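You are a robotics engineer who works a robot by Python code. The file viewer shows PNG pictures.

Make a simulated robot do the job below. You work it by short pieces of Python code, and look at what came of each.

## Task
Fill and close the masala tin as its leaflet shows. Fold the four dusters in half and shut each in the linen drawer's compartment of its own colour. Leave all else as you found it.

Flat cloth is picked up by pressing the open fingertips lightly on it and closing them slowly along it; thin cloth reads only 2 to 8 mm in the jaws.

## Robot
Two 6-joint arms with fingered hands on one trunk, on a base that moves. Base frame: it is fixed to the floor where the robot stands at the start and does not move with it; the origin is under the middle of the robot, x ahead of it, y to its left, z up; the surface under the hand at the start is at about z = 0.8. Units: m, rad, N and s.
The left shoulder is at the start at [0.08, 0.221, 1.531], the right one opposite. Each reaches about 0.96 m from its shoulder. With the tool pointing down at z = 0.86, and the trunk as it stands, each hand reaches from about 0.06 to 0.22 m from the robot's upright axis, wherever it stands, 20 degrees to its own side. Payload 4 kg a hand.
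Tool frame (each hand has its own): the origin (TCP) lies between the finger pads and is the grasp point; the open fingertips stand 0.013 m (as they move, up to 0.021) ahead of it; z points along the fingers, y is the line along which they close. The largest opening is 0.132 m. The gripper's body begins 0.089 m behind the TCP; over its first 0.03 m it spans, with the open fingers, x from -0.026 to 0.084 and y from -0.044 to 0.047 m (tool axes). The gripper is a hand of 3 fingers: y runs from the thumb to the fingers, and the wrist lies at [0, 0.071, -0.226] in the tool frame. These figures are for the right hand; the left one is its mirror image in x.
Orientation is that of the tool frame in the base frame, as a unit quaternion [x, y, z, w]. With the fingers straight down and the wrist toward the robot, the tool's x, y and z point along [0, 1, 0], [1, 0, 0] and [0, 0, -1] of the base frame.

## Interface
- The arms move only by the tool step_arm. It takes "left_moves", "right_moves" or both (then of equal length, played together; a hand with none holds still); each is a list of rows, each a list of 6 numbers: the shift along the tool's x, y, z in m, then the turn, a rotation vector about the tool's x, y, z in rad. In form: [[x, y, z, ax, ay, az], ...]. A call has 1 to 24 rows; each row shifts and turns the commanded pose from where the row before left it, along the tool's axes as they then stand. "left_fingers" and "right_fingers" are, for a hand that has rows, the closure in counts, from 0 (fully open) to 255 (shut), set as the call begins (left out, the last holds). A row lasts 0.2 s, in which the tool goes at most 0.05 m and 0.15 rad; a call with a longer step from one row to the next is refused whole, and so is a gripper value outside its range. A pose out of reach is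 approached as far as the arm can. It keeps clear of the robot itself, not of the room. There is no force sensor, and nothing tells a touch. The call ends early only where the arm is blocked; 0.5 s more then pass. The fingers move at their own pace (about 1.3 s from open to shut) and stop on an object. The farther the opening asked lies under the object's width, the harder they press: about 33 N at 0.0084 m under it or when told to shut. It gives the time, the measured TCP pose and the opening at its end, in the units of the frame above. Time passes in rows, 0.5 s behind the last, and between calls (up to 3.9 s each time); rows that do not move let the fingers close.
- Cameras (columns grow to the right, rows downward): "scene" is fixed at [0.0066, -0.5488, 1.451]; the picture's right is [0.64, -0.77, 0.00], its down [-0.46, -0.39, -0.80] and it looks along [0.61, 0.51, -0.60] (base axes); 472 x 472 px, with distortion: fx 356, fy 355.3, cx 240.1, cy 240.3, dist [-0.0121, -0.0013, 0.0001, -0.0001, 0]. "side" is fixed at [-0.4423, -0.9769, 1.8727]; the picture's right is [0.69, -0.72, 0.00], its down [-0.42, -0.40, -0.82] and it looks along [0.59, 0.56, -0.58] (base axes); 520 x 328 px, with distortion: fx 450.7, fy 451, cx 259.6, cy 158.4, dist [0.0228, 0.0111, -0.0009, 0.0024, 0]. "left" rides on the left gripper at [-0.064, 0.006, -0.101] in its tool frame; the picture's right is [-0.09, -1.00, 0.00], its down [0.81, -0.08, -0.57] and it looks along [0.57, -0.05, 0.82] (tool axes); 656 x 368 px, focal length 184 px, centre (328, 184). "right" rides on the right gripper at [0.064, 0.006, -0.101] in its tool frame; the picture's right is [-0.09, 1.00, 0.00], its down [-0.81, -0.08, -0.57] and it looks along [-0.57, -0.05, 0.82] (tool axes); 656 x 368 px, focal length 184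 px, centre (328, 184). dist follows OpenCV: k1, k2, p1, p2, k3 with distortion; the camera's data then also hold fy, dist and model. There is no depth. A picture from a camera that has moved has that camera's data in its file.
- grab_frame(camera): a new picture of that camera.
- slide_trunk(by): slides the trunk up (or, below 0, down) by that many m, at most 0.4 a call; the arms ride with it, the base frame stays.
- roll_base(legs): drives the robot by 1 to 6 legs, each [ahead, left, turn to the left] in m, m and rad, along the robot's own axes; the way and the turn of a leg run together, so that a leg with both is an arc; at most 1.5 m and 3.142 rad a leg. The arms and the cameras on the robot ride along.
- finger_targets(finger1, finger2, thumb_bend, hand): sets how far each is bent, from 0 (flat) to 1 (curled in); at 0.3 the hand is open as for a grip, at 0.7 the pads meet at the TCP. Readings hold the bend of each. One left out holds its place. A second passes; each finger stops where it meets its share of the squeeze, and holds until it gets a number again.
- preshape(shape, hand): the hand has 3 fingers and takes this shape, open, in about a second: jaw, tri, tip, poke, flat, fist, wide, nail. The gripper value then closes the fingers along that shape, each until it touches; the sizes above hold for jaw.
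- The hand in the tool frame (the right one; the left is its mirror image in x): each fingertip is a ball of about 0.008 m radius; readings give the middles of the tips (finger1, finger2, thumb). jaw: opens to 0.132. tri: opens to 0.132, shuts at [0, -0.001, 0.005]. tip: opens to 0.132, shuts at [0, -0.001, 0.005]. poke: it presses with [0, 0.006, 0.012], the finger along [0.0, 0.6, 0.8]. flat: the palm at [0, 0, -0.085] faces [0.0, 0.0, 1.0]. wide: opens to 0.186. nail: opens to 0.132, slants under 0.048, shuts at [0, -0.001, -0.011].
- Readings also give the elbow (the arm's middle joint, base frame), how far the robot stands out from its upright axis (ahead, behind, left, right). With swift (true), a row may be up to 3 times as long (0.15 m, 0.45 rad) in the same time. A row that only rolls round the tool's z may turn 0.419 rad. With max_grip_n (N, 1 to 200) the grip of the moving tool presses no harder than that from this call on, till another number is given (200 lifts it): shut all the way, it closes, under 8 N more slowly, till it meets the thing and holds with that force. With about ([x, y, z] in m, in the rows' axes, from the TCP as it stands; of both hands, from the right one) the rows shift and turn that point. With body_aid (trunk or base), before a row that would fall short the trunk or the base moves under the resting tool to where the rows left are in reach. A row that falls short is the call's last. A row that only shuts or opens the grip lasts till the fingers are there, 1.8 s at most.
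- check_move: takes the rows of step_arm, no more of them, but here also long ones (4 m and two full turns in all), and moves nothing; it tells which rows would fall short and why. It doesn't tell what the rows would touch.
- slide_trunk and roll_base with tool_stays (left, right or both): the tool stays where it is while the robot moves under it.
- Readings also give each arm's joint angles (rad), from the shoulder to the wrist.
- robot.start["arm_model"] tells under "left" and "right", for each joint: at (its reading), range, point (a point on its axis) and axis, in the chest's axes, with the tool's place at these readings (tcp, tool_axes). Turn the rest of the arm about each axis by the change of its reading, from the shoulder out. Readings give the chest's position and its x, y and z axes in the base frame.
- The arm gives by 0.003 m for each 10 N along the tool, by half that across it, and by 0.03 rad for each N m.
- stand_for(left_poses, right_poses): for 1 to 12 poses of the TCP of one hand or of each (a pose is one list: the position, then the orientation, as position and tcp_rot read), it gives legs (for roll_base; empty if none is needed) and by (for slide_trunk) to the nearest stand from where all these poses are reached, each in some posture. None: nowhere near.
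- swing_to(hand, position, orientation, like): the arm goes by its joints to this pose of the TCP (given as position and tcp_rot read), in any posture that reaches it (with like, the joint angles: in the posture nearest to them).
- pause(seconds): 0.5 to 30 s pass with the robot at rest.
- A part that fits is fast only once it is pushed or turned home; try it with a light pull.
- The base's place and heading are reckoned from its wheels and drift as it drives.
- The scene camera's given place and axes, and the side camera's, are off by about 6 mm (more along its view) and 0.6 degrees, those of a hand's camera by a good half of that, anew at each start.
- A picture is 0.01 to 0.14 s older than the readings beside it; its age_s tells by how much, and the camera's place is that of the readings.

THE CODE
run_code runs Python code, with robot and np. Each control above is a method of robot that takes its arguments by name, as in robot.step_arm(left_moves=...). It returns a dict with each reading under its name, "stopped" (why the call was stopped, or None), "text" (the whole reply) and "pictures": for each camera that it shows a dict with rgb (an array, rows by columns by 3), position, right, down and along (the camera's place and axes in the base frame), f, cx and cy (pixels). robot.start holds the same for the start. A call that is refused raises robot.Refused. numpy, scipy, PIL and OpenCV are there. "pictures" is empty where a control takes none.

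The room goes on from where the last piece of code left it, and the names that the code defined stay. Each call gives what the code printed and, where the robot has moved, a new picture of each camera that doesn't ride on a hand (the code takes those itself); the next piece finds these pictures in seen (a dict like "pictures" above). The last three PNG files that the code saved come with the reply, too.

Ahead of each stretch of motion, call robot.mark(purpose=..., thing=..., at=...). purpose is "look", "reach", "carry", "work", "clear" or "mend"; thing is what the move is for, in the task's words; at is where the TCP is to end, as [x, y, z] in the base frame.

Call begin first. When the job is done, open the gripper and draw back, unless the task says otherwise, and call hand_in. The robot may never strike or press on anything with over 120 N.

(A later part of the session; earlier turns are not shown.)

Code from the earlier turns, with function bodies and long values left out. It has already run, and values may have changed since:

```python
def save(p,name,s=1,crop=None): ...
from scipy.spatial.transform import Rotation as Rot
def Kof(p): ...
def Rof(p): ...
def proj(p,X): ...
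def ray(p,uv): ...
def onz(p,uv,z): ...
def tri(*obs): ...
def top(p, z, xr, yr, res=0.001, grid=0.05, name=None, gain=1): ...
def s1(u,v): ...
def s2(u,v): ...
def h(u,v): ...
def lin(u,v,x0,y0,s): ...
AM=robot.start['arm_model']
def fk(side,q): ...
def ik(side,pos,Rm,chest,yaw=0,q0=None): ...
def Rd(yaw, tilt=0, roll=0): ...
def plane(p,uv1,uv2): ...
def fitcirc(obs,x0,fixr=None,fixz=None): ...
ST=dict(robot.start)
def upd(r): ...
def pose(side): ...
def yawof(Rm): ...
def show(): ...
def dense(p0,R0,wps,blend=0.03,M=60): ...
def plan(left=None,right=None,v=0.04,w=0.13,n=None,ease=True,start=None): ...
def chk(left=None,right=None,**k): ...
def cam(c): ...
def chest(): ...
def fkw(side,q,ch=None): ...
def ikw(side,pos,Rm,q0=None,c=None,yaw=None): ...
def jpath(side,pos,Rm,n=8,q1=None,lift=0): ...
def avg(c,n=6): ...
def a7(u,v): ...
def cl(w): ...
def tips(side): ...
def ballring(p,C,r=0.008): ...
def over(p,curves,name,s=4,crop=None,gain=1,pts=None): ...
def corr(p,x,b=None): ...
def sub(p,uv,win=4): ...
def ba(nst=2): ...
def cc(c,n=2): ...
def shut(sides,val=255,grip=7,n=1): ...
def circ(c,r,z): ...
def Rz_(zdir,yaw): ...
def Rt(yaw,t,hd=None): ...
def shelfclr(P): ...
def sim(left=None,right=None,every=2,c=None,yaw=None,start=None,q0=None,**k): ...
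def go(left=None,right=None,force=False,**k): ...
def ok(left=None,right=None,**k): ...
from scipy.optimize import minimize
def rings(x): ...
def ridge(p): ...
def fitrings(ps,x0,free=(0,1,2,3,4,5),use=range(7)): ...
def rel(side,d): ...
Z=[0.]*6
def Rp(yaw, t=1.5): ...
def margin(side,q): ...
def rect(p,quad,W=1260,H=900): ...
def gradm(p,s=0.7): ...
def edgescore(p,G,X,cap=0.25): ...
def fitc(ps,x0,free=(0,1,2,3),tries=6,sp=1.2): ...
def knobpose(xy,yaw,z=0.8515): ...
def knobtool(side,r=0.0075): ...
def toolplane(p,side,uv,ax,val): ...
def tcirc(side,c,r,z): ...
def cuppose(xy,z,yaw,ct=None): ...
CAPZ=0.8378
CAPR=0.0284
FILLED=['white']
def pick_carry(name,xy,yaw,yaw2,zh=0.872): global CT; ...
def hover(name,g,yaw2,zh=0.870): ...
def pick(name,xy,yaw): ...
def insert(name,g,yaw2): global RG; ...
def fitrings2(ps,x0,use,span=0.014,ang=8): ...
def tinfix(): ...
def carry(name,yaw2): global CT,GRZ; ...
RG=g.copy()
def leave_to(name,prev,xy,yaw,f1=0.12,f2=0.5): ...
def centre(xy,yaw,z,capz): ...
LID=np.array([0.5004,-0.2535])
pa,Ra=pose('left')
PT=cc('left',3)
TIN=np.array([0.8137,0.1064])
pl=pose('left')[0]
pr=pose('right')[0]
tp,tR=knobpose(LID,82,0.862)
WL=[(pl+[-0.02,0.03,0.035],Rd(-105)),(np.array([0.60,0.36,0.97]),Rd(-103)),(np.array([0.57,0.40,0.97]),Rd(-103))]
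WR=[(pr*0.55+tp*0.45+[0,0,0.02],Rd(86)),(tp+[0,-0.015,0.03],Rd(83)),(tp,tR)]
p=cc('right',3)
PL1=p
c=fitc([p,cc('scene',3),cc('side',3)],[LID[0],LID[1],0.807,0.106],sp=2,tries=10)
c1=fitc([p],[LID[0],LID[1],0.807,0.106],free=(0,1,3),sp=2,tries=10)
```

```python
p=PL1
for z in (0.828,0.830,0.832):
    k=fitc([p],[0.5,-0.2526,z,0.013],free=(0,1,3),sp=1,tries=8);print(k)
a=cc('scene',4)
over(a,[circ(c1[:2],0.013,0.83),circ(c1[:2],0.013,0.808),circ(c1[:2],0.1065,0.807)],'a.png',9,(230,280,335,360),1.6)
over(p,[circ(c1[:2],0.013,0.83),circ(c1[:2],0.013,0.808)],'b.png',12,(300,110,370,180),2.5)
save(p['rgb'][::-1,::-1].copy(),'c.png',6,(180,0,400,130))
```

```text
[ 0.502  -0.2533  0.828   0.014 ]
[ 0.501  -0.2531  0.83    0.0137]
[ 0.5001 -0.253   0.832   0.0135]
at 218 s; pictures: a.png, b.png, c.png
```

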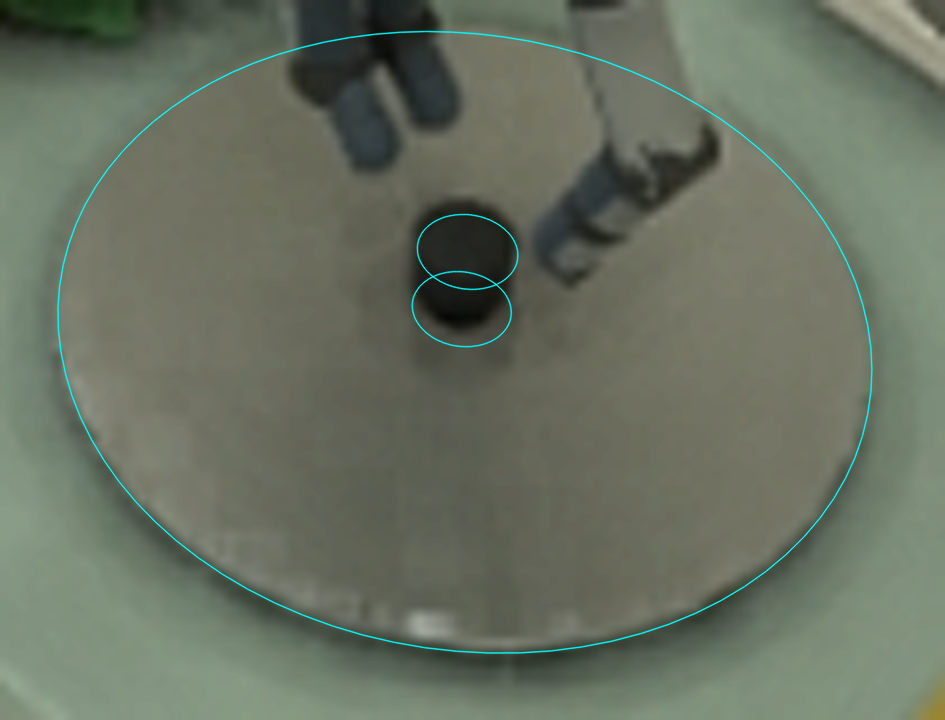

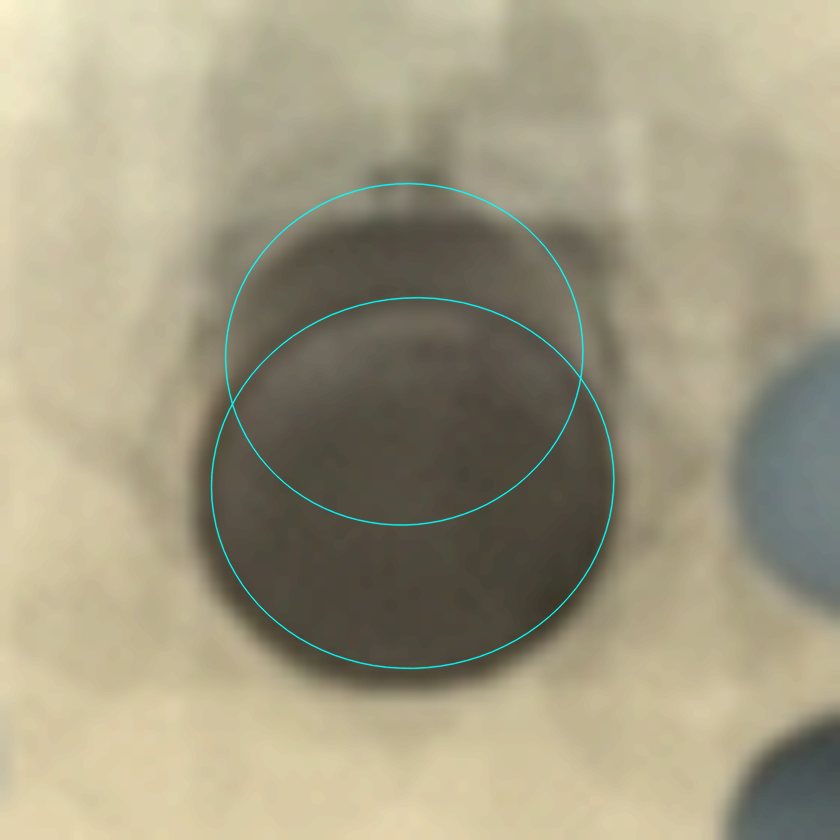

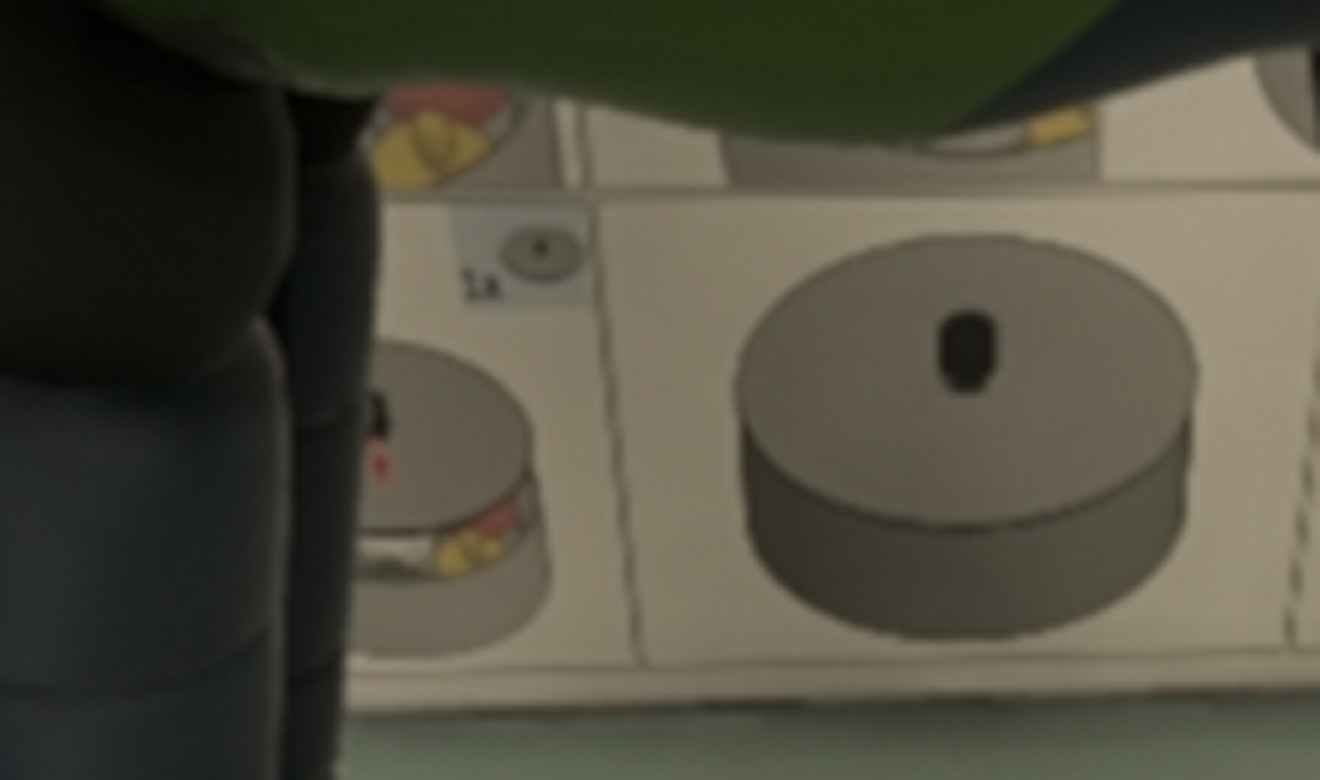

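```python
LID=np.array([0.5000,-0.2529]);Rm=Rd(82)
tp=np.r_[LID,0.8262]-0.0014*Rm[:,1]
robot.mark(purpose='reach',thing='lid of the masala tin',at=tp.tolist())
go(right=[(tp+[0,0,0.012],Rm),(tp,Rm)],n=4)
print(ST['right_fingertips'])
shut(['right'],255,grip=28)
print(knobtool('right'))
p=cc('right',3);PL2=p
c=fitc([p],[LID[0],LID[1],0.8085,0.1058],free=(0,1,3),sp=2,tries=10);print('lid',c)
over(p,[circ(c[:2],c[3],c[2]),circ(c[:2],0.0135,0.833)],'a.png',2,None,1.5)
```

```text
right 4 rows; at [ 0.5019 -0.254   0.8285] err mm [2.1 0.3 2.3] deg 0.4 w 0.0391
[[0.0122, 0.0276, 0.0046], [-0.0121, 0.0283, 0.0059], [-0.0002, -0.0288, 0.0031]]
right t 220.4 w 0.0216 [ 0.5033 -0.2535  0.8257] [[0.0121, 0.02, 0.0046], [-0.0128, 0.0159, 0.0046], [0.0005, -0.0157, 0.0037]]
(array([0.002 , 0.0035]), np.float64(0.01929996898709065))
lid [ 0.5    -0.2513  0.8085  0.1057]
at 220 s; pictures: scene, side, a.png
```

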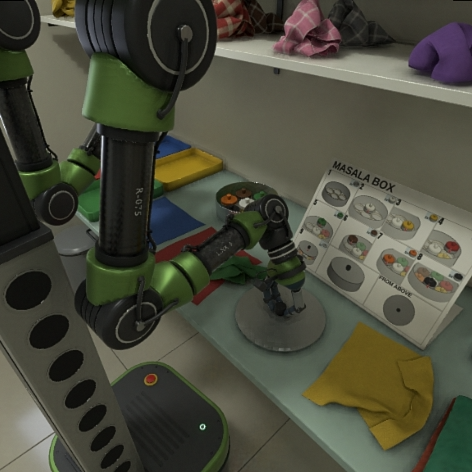

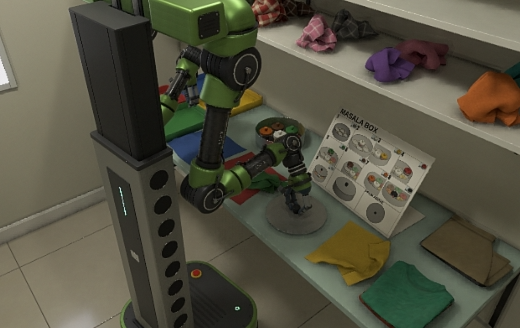

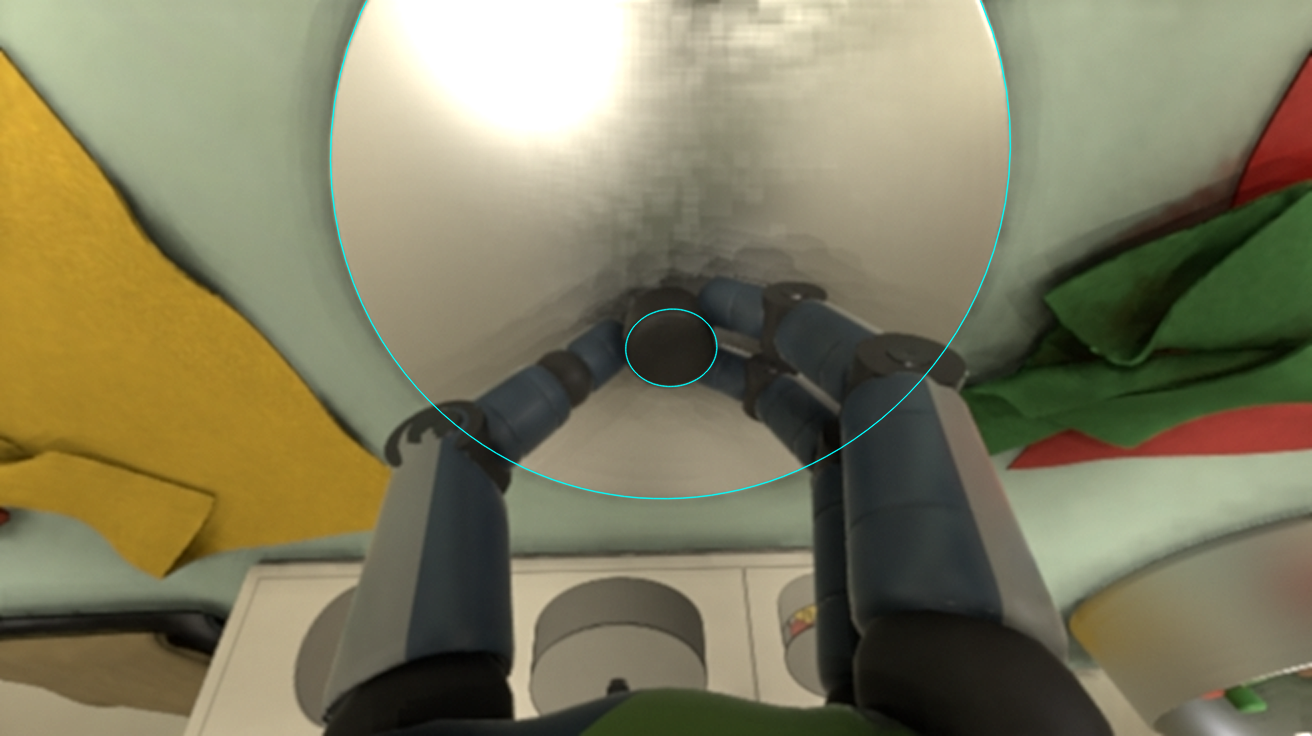

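```python
show()
pa,Ra=pose('right');LID=np.array([0.5003,-0.2513])
tp=np.r_[LID,0.8262]-0.0018*Ra[:,1]
print(ok(None,[(tp,Ra)],n=3))
robot.mark(purpose='mend',thing='lid of the masala tin',at=tp.tolist())
upd(robot.step_arm(right_moves=[Z,Z,rel('right',tp-pa),Z],right_fingers=cl(0.033)))
print(pose('right')[0],tp,ST['right_fingertips'])
p=cc('right',3)
c=fitc([p],[LID[0],LID[1],0.8085,0.1058],free=(0,1,3),sp=2,tries=10);print('lid',c)
pa,Ra=pose('right');print('knob in tool',Ra.T@(np.r_[c[:2],0.822]-pa))
```

```text
left [0.57   0.4002 0.9725] yaw -103.2 z [-0.006 -0.001 -1.   ] w 0.0235 q [ 0.22 -0.16  0.    2.35 -0.64 -1.8  -2.3 ] elb [0.2617, 0.2661, 1.0302]
right [ 0.5033 -0.2535  0.8257] yaw 82.1 z [-0.006  0.004 -1.   ] w 0.0216 q [ 0.06 -0.42  0.    2.11 -0.7  -1.72 -1.59] elb [0.166, -0.166, 1.0478]
t 220.4 base [0.2037, 0.0517, 0.002] chest [0.2061, 0.0499, 1.4065] stopped None
every row is in reach
[ 0.4987 -0.2525  0.8281] [ 0.5001 -0.2531  0.8262] [[0.0122, 0.024, 0.0052], [-0.0115, 0.0246, 0.0055], [0.0, -0.0243, 0.0023]]
lid [ 0.4981 -0.2517  0.8085  0.1053]
knob in tool [0.0007 0.0007 0.0061]
at 222 s; pictures: scene, side
```

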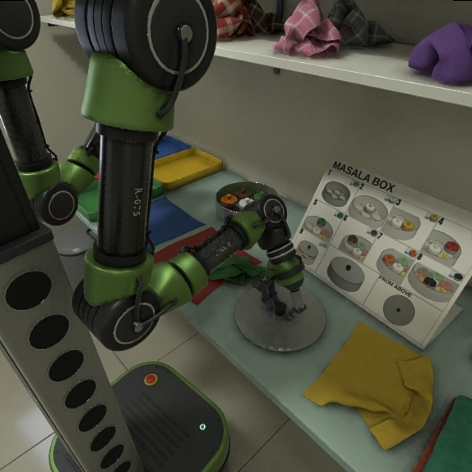

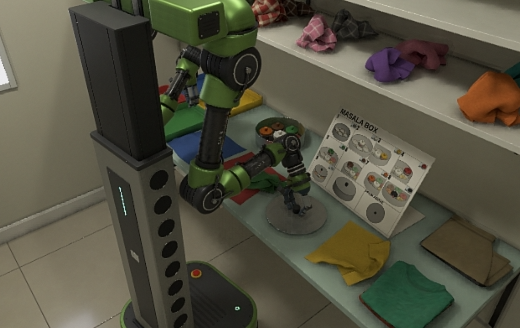

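```python
robot.mark(purpose='reach',thing='lid of the masala tin',at=pose('right')[0].tolist())
shut(['right'],255,grip=25)
print(knobtool('right'))
p=cc('right',3);PL2=p
c=fitc([p],[LID[0],LID[1],0.8085,0.1058],free=(0,1,3),sp=2,tries=10);print('lid',c)
pa,Ra=pose('right');print('knob in tool',Ra.T@(np.r_[c[:2],0.8085]-pa))
LT=Ra.T@(np.r_[c[:2],0.8085]-pa);LN=Ra.T@np.array([0,0,1.]);LGZ=pa[2]
show()
# plan
def lidpose(xy,z,yaw):
    Rm=Rd(yaw);return np.r_[xy[:2],z]-Rm@LT,Rm
W=[(pa+[0,0,0.025],Ra),(pa+[0.012,0.025,0.07],Rd(90)),lidpose([0.60,-0.08],0.91,112),lidpose([0.69,0.0],0.915,128)]
sim(None,W,every=2);print(ok(None,W))
```

```text
right t 224.1 w 0.0231 [ 0.4994 -0.2538  0.8257] [[0.012, 0.0161, 0.0041], [-0.0119, 0.0185, 0.0036], [0.0003, -0.0185, 0.0024]]
(array([-0.0015,  0.0014]), np.float64(0.019988002604849762))
lid [ 0.4978 -0.2528  0.8085  0.106 ]
knob in tool [0.0016 0.0007 0.0172]
left [0.57   0.4003 0.9725] yaw -103.2 z [-0.006 -0.001 -1.   ] w 0.0235 q [ 0.22 -0.16  0.    2.35 -0.64 -1.8  -2.3 ] elb [0.2617, 0.2661, 1.0302]
right [ 0.4994 -0.2538  0.8257] yaw 82.1 z [-0.006  0.004 -1.   ] w 0.0231 q [ 0.06 -0.43  0.    2.12 -0.7  -1.72 -1.59] elb [0.163, -0.1644, 1.0495]
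t 224.1 base [0.2037, 0.0517, 0.002] chest [0.2061, 0.0501, 1.4065] stopped None
r 0 [ 0.499 -0.254  0.826] q [ 0.06 -0.42  2.11 -0.7  -1.72 -1.59] e 0.000 wr [ 0.51 -0.18  1.05] el [ 0.17 -0.17  1.05] shelf 0.267
r 2 [ 0.507 -0.239  0.877] q [-0.01 -0.4   2.25 -0.72 -1.83 -1.7 ] e 0.000 wr [ 0.51 -0.17  1.1 ] el [ 0.17 -0.17  1.05] shelf 0.221
r 4 [ 0.54  -0.181  0.906] q [-0.24 -0.3   2.26 -0.75 -1.94 -1.74] e 0.000 wr [ 0.53 -0.11  1.13] el [ 0.21 -0.19  1.04] shelf 0.190
r 6 [ 0.58  -0.116  0.92 ] q [-0.42 -0.16  2.18 -0.77 -1.99 -1.78] e 0.000 wr [ 0.56 -0.05  1.15] el [ 0.26 -0.18  1.03] shelf 0.168
r 8 [ 0.628 -0.057  0.929] q [-0.52  0.    2.04 -0.77 -1.96 -1.85] e 0.000 wr [0.6  0.01 1.15] el [ 0.32 -0.15  1.03] shelf 0.149
r 10 [ 0.68  -0.01   0.932] q [-0.55  0.15  1.87 -0.73 -1.87 -1.93] e 0.000 wr [0.64 0.05 1.16] el [ 0.36 -0.12  1.04] shelf 0.141
r 11 [0.692 0.    0.932] q [-0.56  0.18  1.83 -0.73 -1.84 -1.94] e 0.000 wr [0.65 0.06 1.16] el [ 0.37 -0.12  1.04] shelf 0.140
every row is in reach
at 224 s; pictures: scene, side
```

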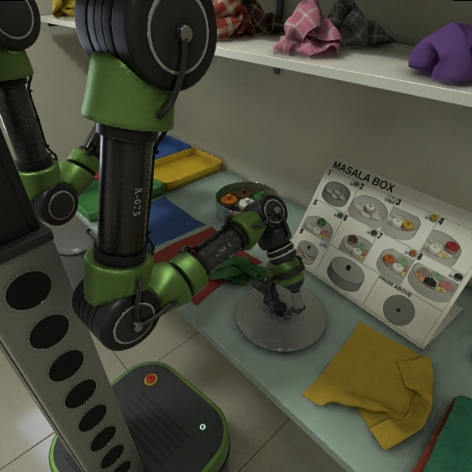

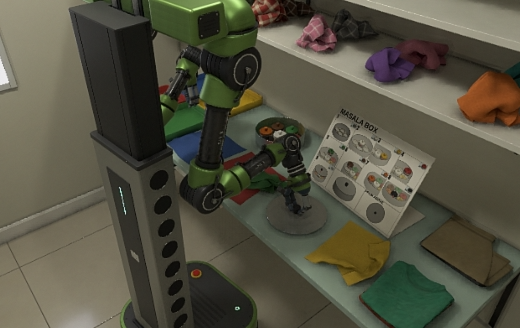

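```python
pa,Ra=pose('right')
W=[(pa+[0,0,0.022],Ra),(pa+[0.012,0.025,0.065],Rd(91)),lidpose([0.60,-0.085],0.905,119),lidpose([0.69,0.0],0.905,136)]
print(ok(None,W,v=0.036))
robot.mark(purpose='carry',thing='lid of the masala tin',at=lidpose(TIN,0.863,140)[0].tolist())
go(right=W,v=0.036);show();print(ST['right_fingertips'],knobtool('right'))
p=cc('right',3);PL3=p
pa,Ra=pose('right');lc=pa+Ra@LT
c=fitc([p],[lc[0],lc[1],lc[2],0.106],free=(0,1,2),sp=1.5,tries=8);print('lid',c,lc)
t=fitc([p],[TIN[0],TIN[1],0.861,0.1035],free=(0,1),sp=1.5,tries=8);print('tin',t)
over(p,[circ(c[:2],c[3],c[2]),circ(TIN,0.1035,0.861)]+[circ(k,CAPR,CAPZ) for k in rings(RG)],'a.png',4,(170,100,490,350),1.5)
q=cc('left',3);save(q,'b.png',2)
```

```text
every row is in reach
right 12 rows; at [0.6902 0.0027 0.9249] err mm [-1.5  2.   2.7] deg 0.4 w 0.0226
left [0.5699 0.4008 0.9723] yaw -103.2 z [-0.006 -0.001 -1.   ] w 0.0235 q [ 0.22 -0.16  0.    2.36 -0.64 -1.8  -2.3 ] elb [0.2619, 0.2645, 1.0307]
right [0.6902 0.0027 0.9249] yaw 136.1 z [ 0.006 -0.004 -1.   ] w 0.0226 q [-0.56  0.14  0.    1.87 -0.7  -1.75 -2.03] elb [0.3609, -0.1206, 1.0394]
t 227.1 base [0.2037, 0.0517, 0.002] chest [0.2068, 0.0509, 1.4057] stopped None
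[[0.0129, 0.016, 0.0044], [-0.0122, 0.018, 0.0059], [-0.0004, -0.0172, 0.0023]] (array([-0.0008,  0.0022]), np.float64(0.019439544204964267))
lid [0.6935 0.0014 0.9078 0.106 ] [0.6886 0.002  0.9077]
tin [0.81   0.1062 0.861  0.1035]
at 227 s; pictures: scene, side, a.png, b.png
```

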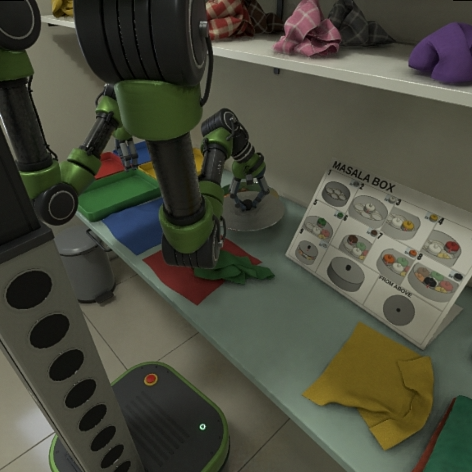

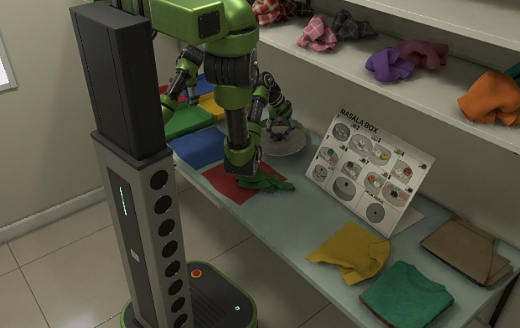

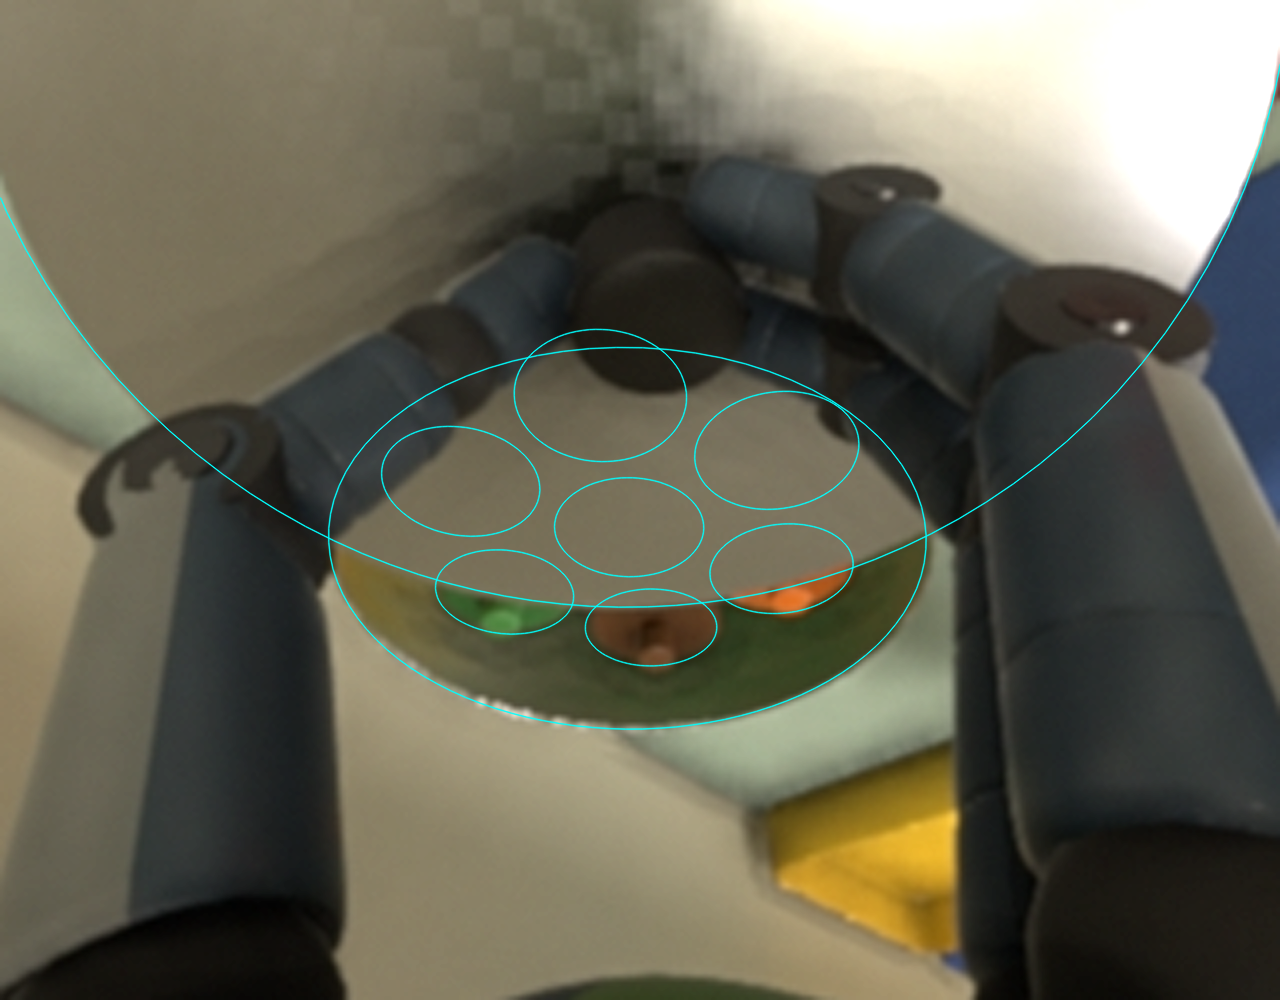

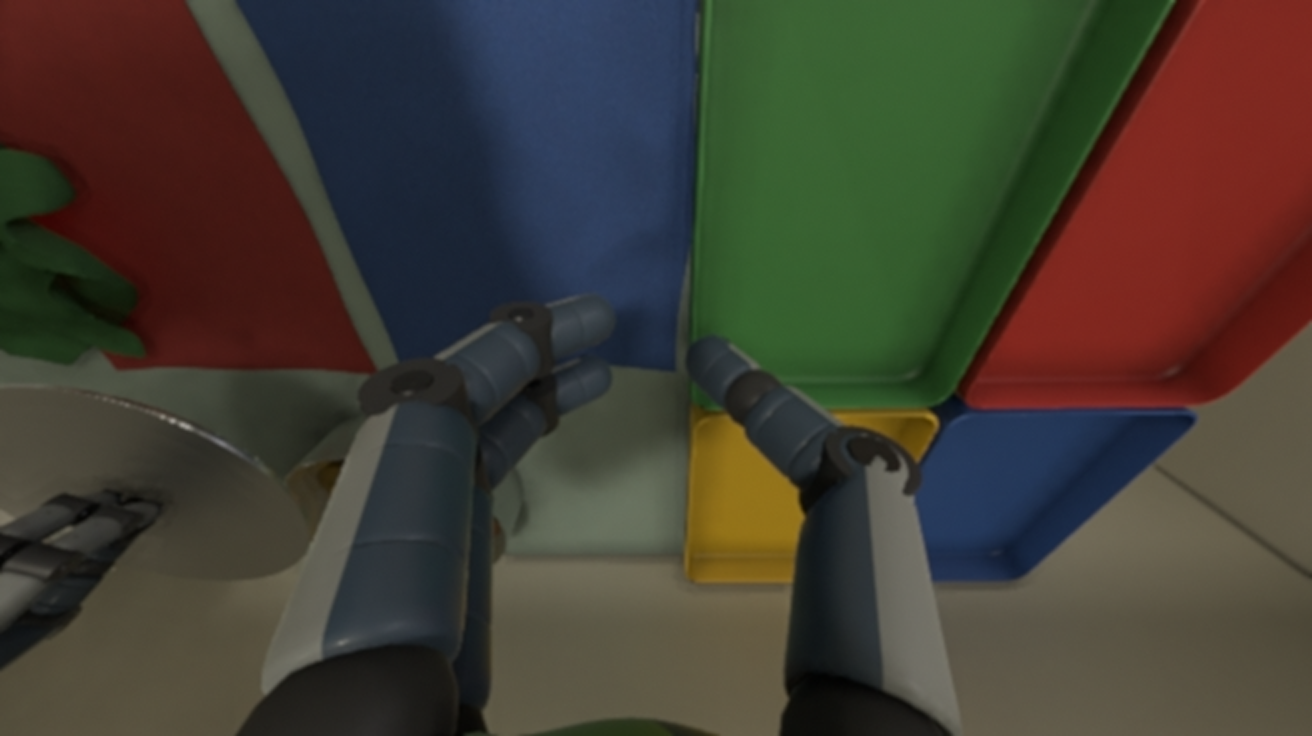

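```python
def c3(c,n,r,N=120):
    n=np.array(n,float);n/=np.linalg.norm(n);a=np.cross(n,[1,0,0]);a/=np.linalg.norm(a);b=np.cross(n,a);t=np.linspace(0,2*np.pi,N)
    return np.array(c)+r*(np.outer(np.cos(t),a)+np.outer(np.sin(t),b))
def fitlid(ps,x0,r=0.1058,free=(0,1,2,3,4),tries=10,sp=2,knob=None):
    G=[gradm(p) for p in ps];x0=np.array(x0,float);free=list(free);sc=np.array([1e-3,1e-3,1e-3,0.01,0.01])
    def f(d):
        x=x0.copy();x[free]+=d*sc[free];n=np.array([x[3],x[4],1.]);n/=np.linalg.norm(n)
        s=sum(edgescore(p,g,c3(x[:3],n,r,90)) for p,g in zip(ps,G))
        if knob is not None: s+=knob*edgescore(ps[0],G[0],c3(x[:3]+n*0.0238,n,0.0135,90))
        return -s
    rs=[]
    for i in range(tries):
        d0=np.random.default_rng(i).normal(size=len(free))*(sp if i else 0)
        rs.append(minimize(f,d0,method='Nelder-Mead',options=dict(initial_simplex=np.vstack([d0,d0+np.eye(len(free))]),xatol=0.03,fatol=1e-4)))
    rs.sort(key=lambda r:r.fun)
    for b in rs[:3]:
        x=x0.copy();x[free]+=b.x*sc[free];print('  ',x,round(b.fun,3))
    x=x0.copy();x[free]+=rs[0].x*sc[free];return x
a,b=cc('scene',4),cc('side',4)
x=fitlid([PL3],np.r_[lc,0,0],knob=0.5)
x2=fitlid([PL3,q,a,b],np.r_[lc,0,0],knob=0.5)
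n=np.array([x2[3],x2[4],1.])
over(PL3,[c3(x2[:3],n,0.1058),c3(x2[:3]+n*0.0238,n,0.0135),c3(x2[:3]+n*0.002,n,0.0135)],'a.png',3,(130,0,530,290),1.8)
over(q,[c3(x2[:3],n,0.1058)],'b.png',6,(0,170,190,310),1.8)
over(a,[c3(x2[:3],n,0.1058)],'c.png',10,(205,170,305,245),1.8)
```

```text
[ 0.6904  0.0064  0.9073 -0.0451  0.0428] -0.601
   [ 0.6904  0.0064  0.9073 -0.0453  0.0428] -0.601
   [ 0.6904  0.0064  0.9073 -0.045   0.0429] -0.601
   [ 0.6903  0.0056  0.9071 -0.0467  0.0304] -1.61
   [ 0.6903  0.0056  0.9071 -0.0464  0.0305] -1.61
   [ 0.6903  0.0057  0.9071 -0.0468  0.0304] -1.61
at 227 s; pictures: a.png, b.png, c.png
```

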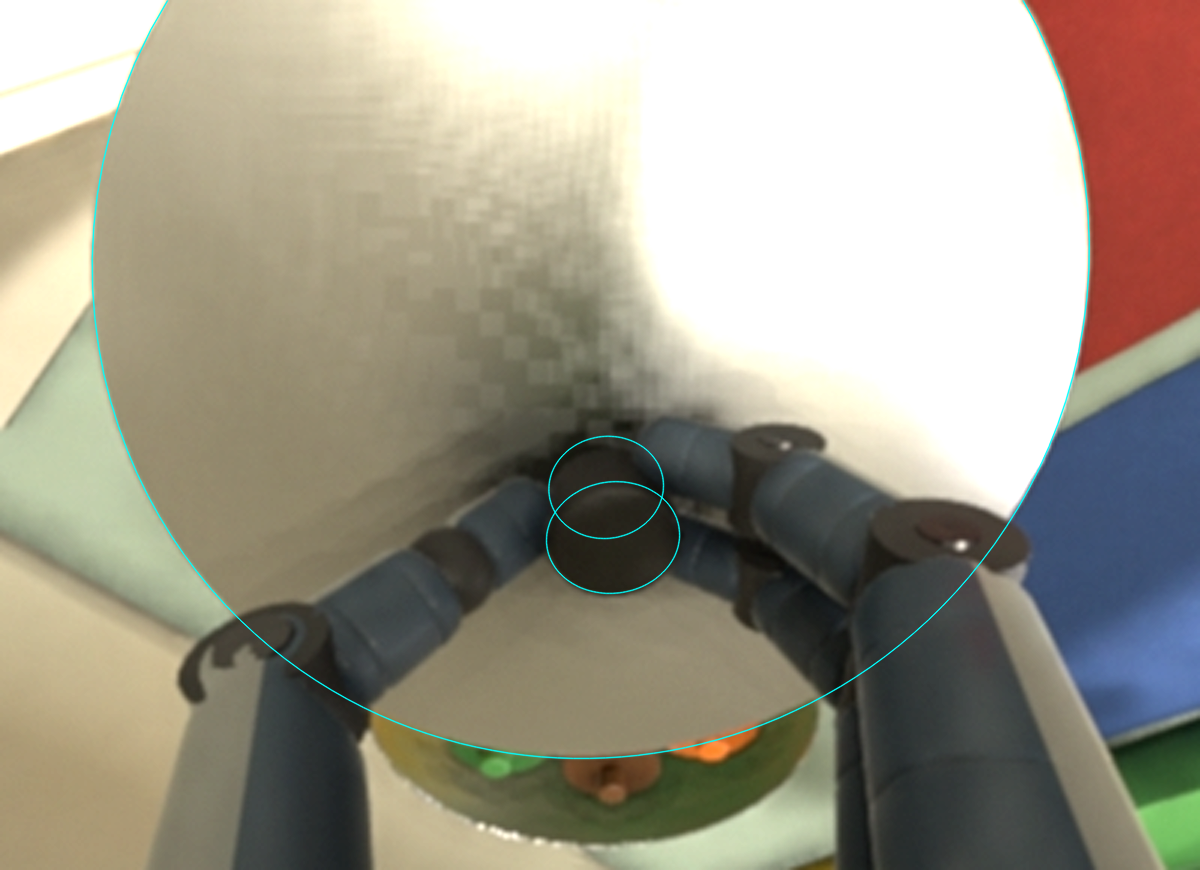

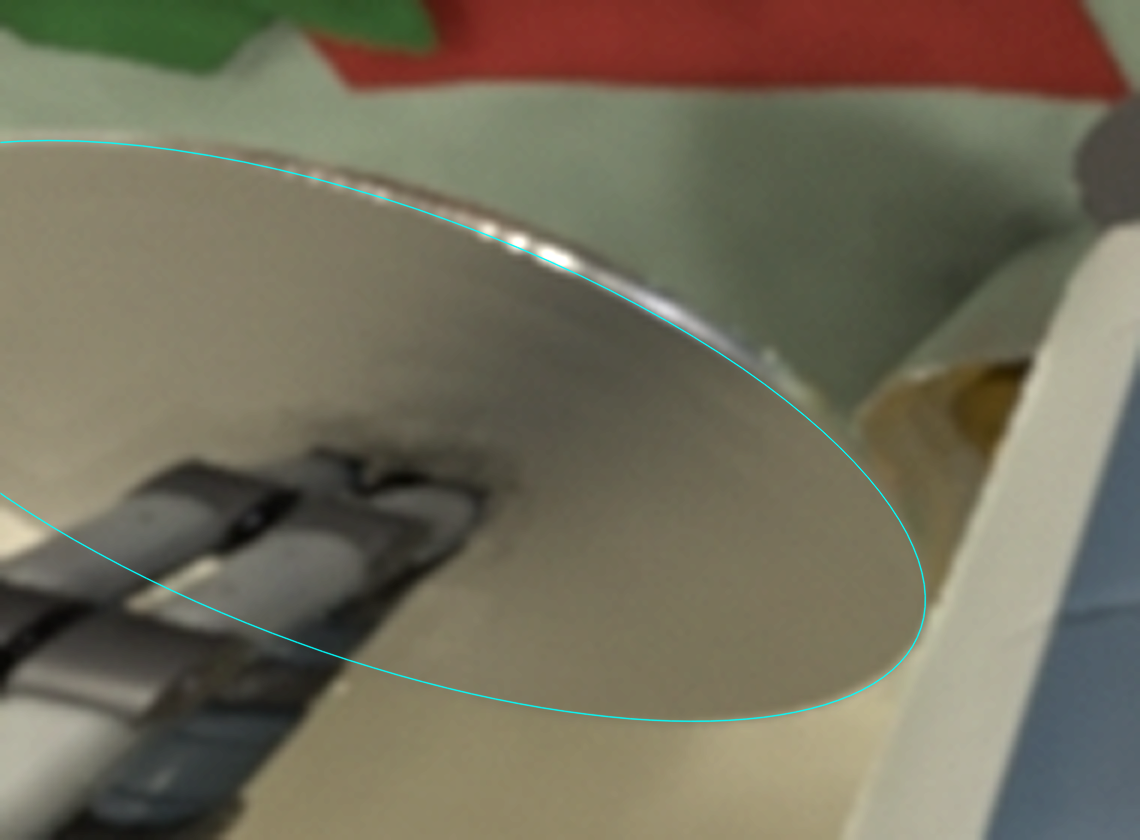

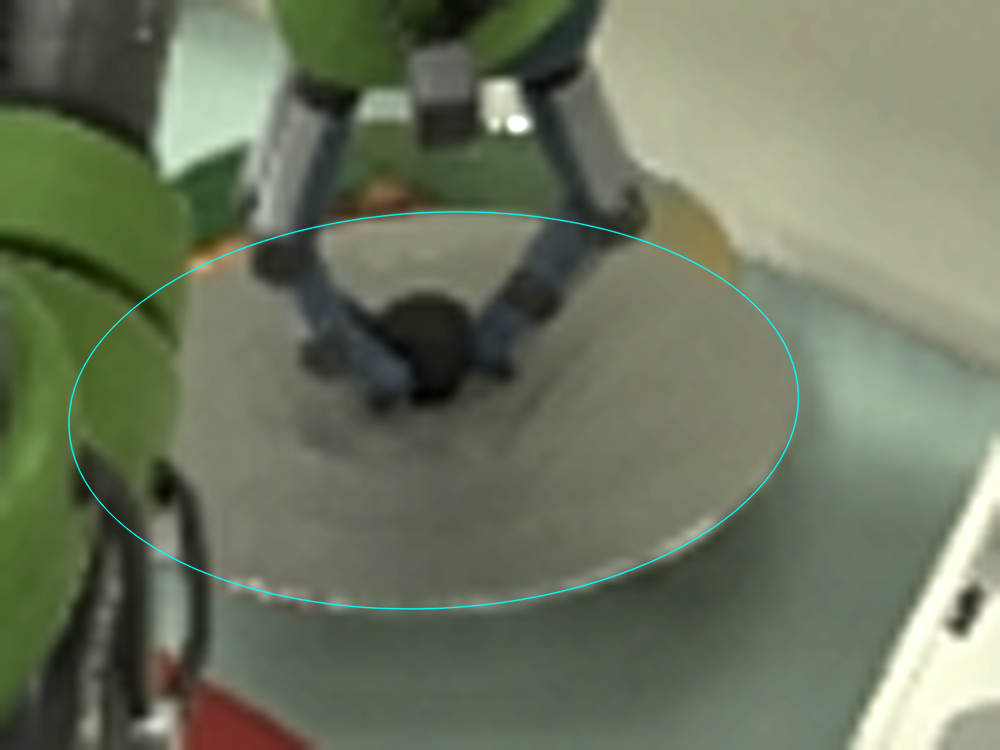

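```python
pa,Ra=pose('right')
LT=Ra.T@(np.array([0.6901,0.0051,0.9072])-pa);LN=Ra.T@np.array([-0.046,0.034,1.]);LN/=np.linalg.norm(LN);print(LT,LN)
def lidpose(xy,z,yaw):
    R0_=Rd(yaw);n=R0_@LN;ax=np.cross(n,[0,0,1.]);s=np.linalg.norm(ax)
    Rm=Rot.from_rotvec(ax/s*np.arcsin(s)).as_matrix()@R0_
    return np.r_[xy[:2],z]-Rm@LT,Rm
W=[lidpose([0.77,0.068],0.902,142),lidpose(TIN-[0.003,0.003],0.892,145),lidpose(TIN,0.879,145)]
print(ok(None,W,v=0.03))
robot.mark(purpose='carry',thing='lid of the masala tin',at=lidpose(TIN,0.863,145)[0].tolist())
go(right=W,v=0.03);show();print(ST['right_fingertips'],knobtool('right'))
p=cc('right',3);PL4=p;q=cc('left',3);a,b=cc('scene',4),cc('side',4)
pa,Ra=pose('right');lc=pa+Ra@LT;ln=Ra@LN;print('pred',lc,ln)
x2=fitlid([p,a,b],np.r_[lc,ln[:2]],knob=0.5,tries=6,sp=1)
n=np.array([x2[3],x2[4],1.])
over(p,[c3(x2[:3],n,0.1058),c3(x2[:3]+n*0.0238,n,0.0135)],'a.png',3,(130,0,530,290),1.5)
over(b,[c3(x2[:3],n,0.1058),circ(TIN,0.1045,0.861),circ(TIN,0.1045,0.8)],'b.png',14,(245,105,320,165),1.8)
over(a,[c3(x2[:3],n,0.1058),circ(TIN,0.1045,0.861),circ(TIN,0.1045,0.8)],'c.png',12,(205,165,295,235),1.8)
```

```text
[-0.0016  0.0019  0.0177] [ 0.0061  0.0495 -0.9988]
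every row is in reach
right 8 rows; at [0.8133 0.1039 0.8972] err mm [-1.8  0.3  0.6] deg 0.3 w 0.0223
left [0.5706 0.4003 0.9719] yaw -103.2 z [-0.006 -0.001 -1.   ] w 0.0235 q [ 0.22 -0.16  0.    2.36 -0.64 -1.8  -2.3 ] elb [0.2623, 0.2631, 1.0297]
right [0.8133 0.1039 0.8972] yaw 144.8 z [-0.046  0.028 -0.999] w 0.0223 q [-0.57  0.54  0.    1.21 -0.6  -1.49 -1.99] elb [0.4753, -0.0495, 1.1054]
t 229.9 base [0.2037, 0.0517, 0.002] chest [0.2071, 0.0504, 1.4051] stopped None
[[0.0129, 0.016, 0.0044], [-0.0122, 0.018, 0.0059], [-0.0004, -0.0172, 0.0023]] (array([-0.0008,  0.0022]), np.float64(0.019439544204964267))
pred [0.8119 0.1068 0.8796] [ 0.002  -0.0044  1.    ]
   [ 0.8137  0.1057  0.8788 -0.0004  0.0022] -1.402
   [ 0.8137  0.1057  0.8788 -0.0005  0.0021] -1.402
   [ 0.8137  0.1057  0.8788 -0.0002  0.0024] -1.402
at 230 s; pictures: scene, side, a.png, b.png, c.png
```

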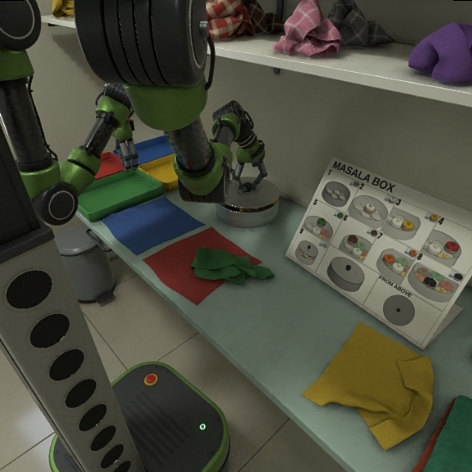

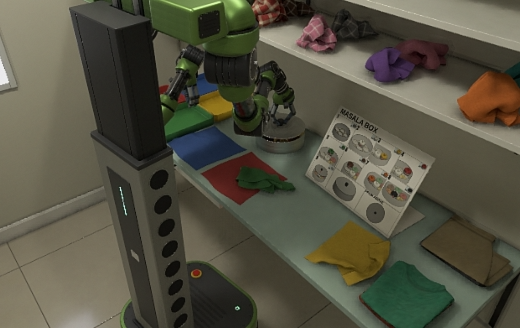

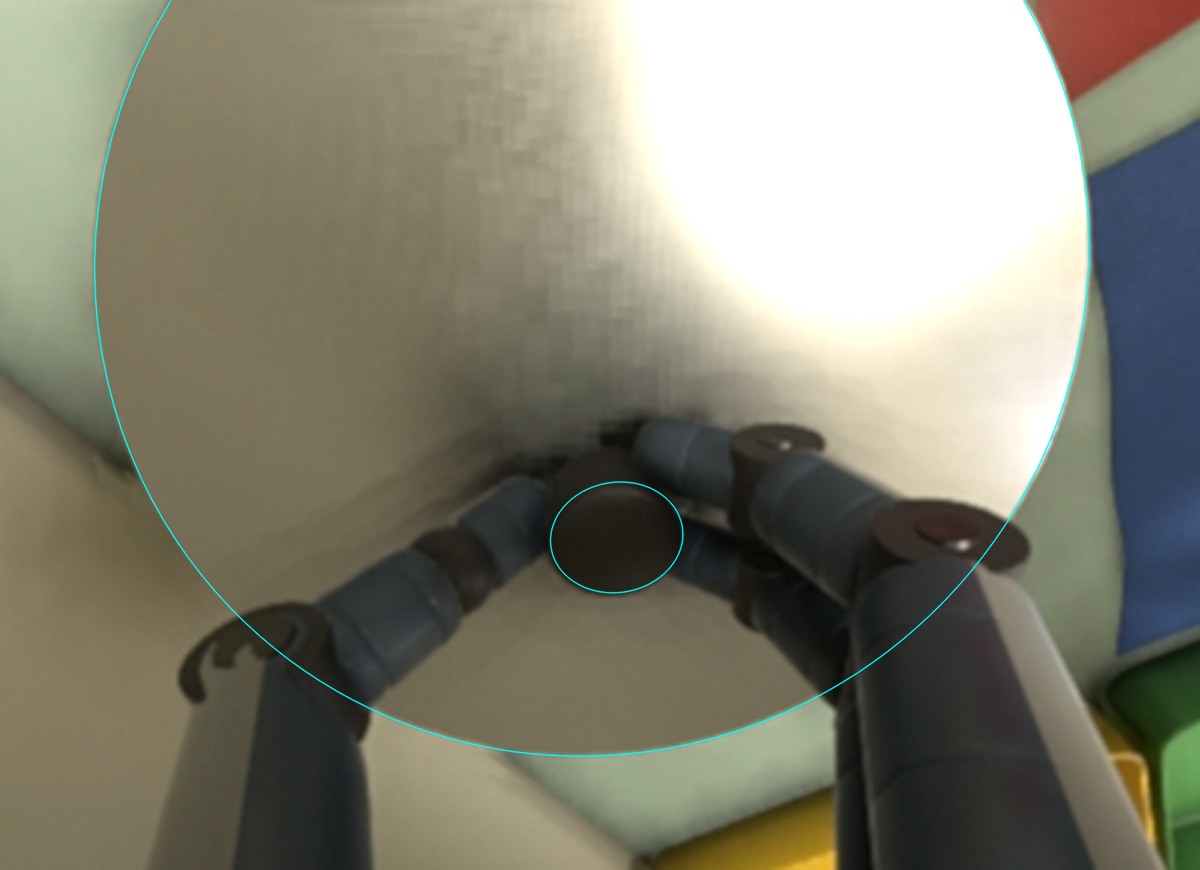

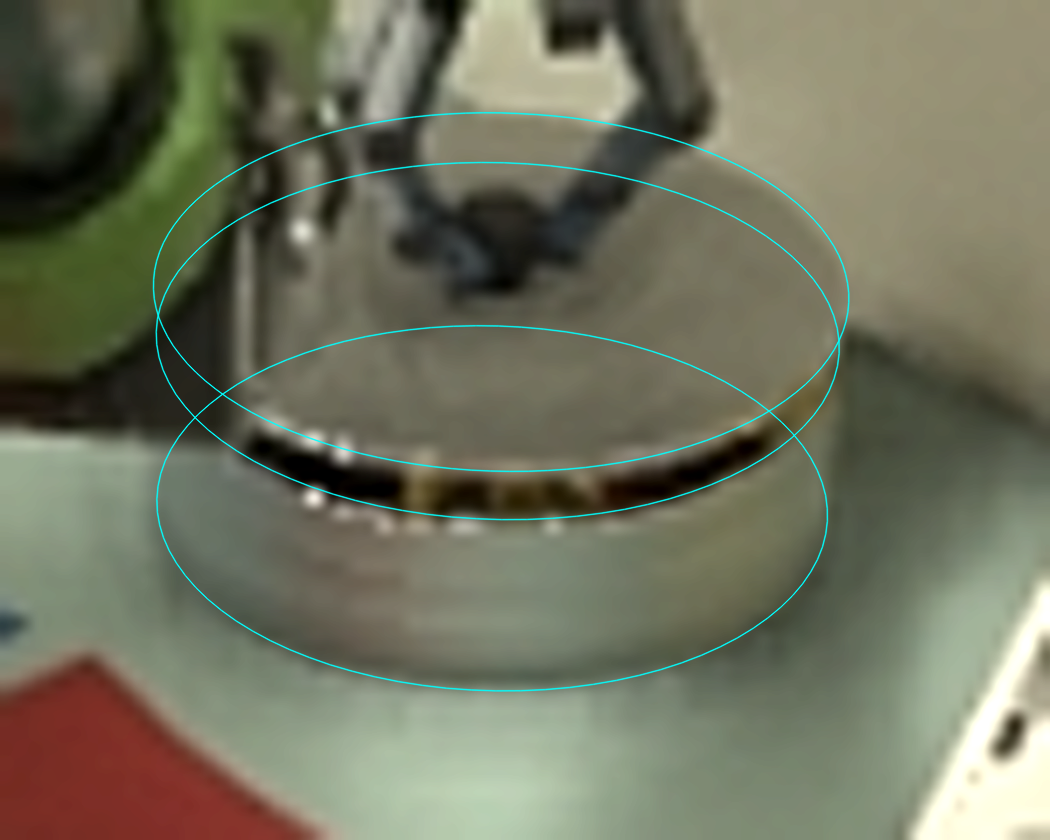

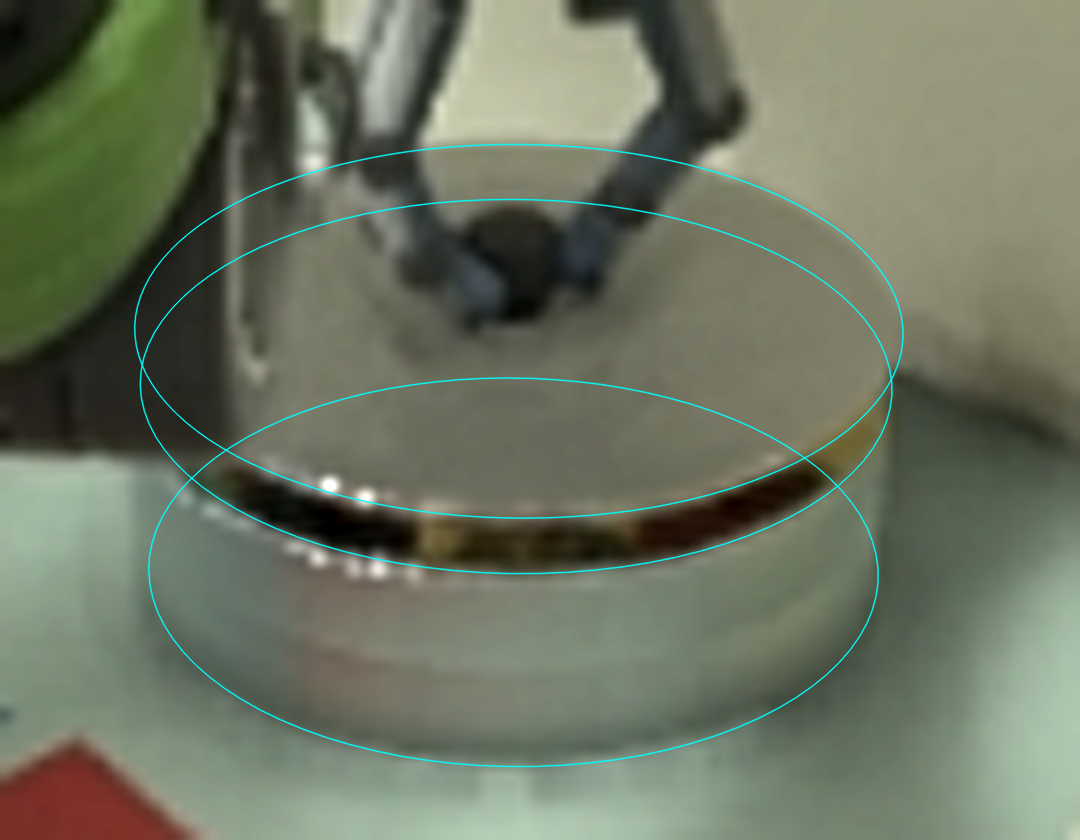

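```python
pa,Ra=pose('right')
tp=pa+[0.0005,-0.0003,0];tp[2]=0.8765
robot.mark(purpose='work',thing='lid of the masala tin',at=tp.tolist())
go(right=[(tp,None)],n=6,v=0.005);show();print(ST['right_fingertips'],knobtool('right'))
p=cc('right',3);a,b=cc('scene',4),cc('side',4)
pa,Ra=pose('right');lc=pa+Ra@LT;ln=Ra@LN;print('pred',lc,ln)
x2=fitlid([p,a,b],np.r_[lc,ln[:2]],knob=0.5,tries=6,sp=1)
n=np.array([x2[3],x2[4],1.])
over(p,[c3(x2[:3],n,0.1058),c3(x2[:3]+n*0.0238,n,0.0135)],'a.png',3,(130,0,530,290),1.5)
over(b,[],'b.png',14,(245,105,320,165),1.8)
over(a,[circ(TIN,0.1045,0.8)],'c.png',12,(205,165,295,235),1.8)
```

```text
right 6 rows; at [0.8133 0.1023 0.8803] err mm [-0.5 -1.3  3.8] deg 0.2 w 0.0224
left [0.5702 0.4014 0.973 ] yaw -103.2 z [-0.004 -0.002 -1.   ] w 0.0235 q [ 0.22 -0.16  0.    2.36 -0.64 -1.8  -2.3 ] elb [0.2623, 0.2631, 1.0297]
right [0.8133 0.1023 0.8803] yaw 144.8 z [-0.043  0.027 -0.999] w 0.0224 q [-0.57  0.54  0.    1.16 -0.6  -1.44 -1.96] elb [0.4753, -0.0495, 1.1054]
t 231.4 base [0.2036, 0.0517, 0.002] chest [0.2061, 0.0501, 1.4064] stopped None
[[0.0129, 0.016, 0.0044], [-0.0121, 0.0182, 0.0036], [-0.0004, -0.0172, 0.0023]] (array([-0.0009,  0.0023]), np.float64(0.019473009774497303))
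pred [0.812  0.1052 0.8627] [-0.0007 -0.0035  1.    ]
   [0.8122 0.1057 0.8614 0.0038 0.0102] -1.203
   [0.8122 0.1057 0.8614 0.0038 0.0101] -1.203
   [0.8122 0.1057 0.8614 0.0038 0.0102] -1.203
at 231 s; pictures: scene, side, a.png, b.png, c.png
```

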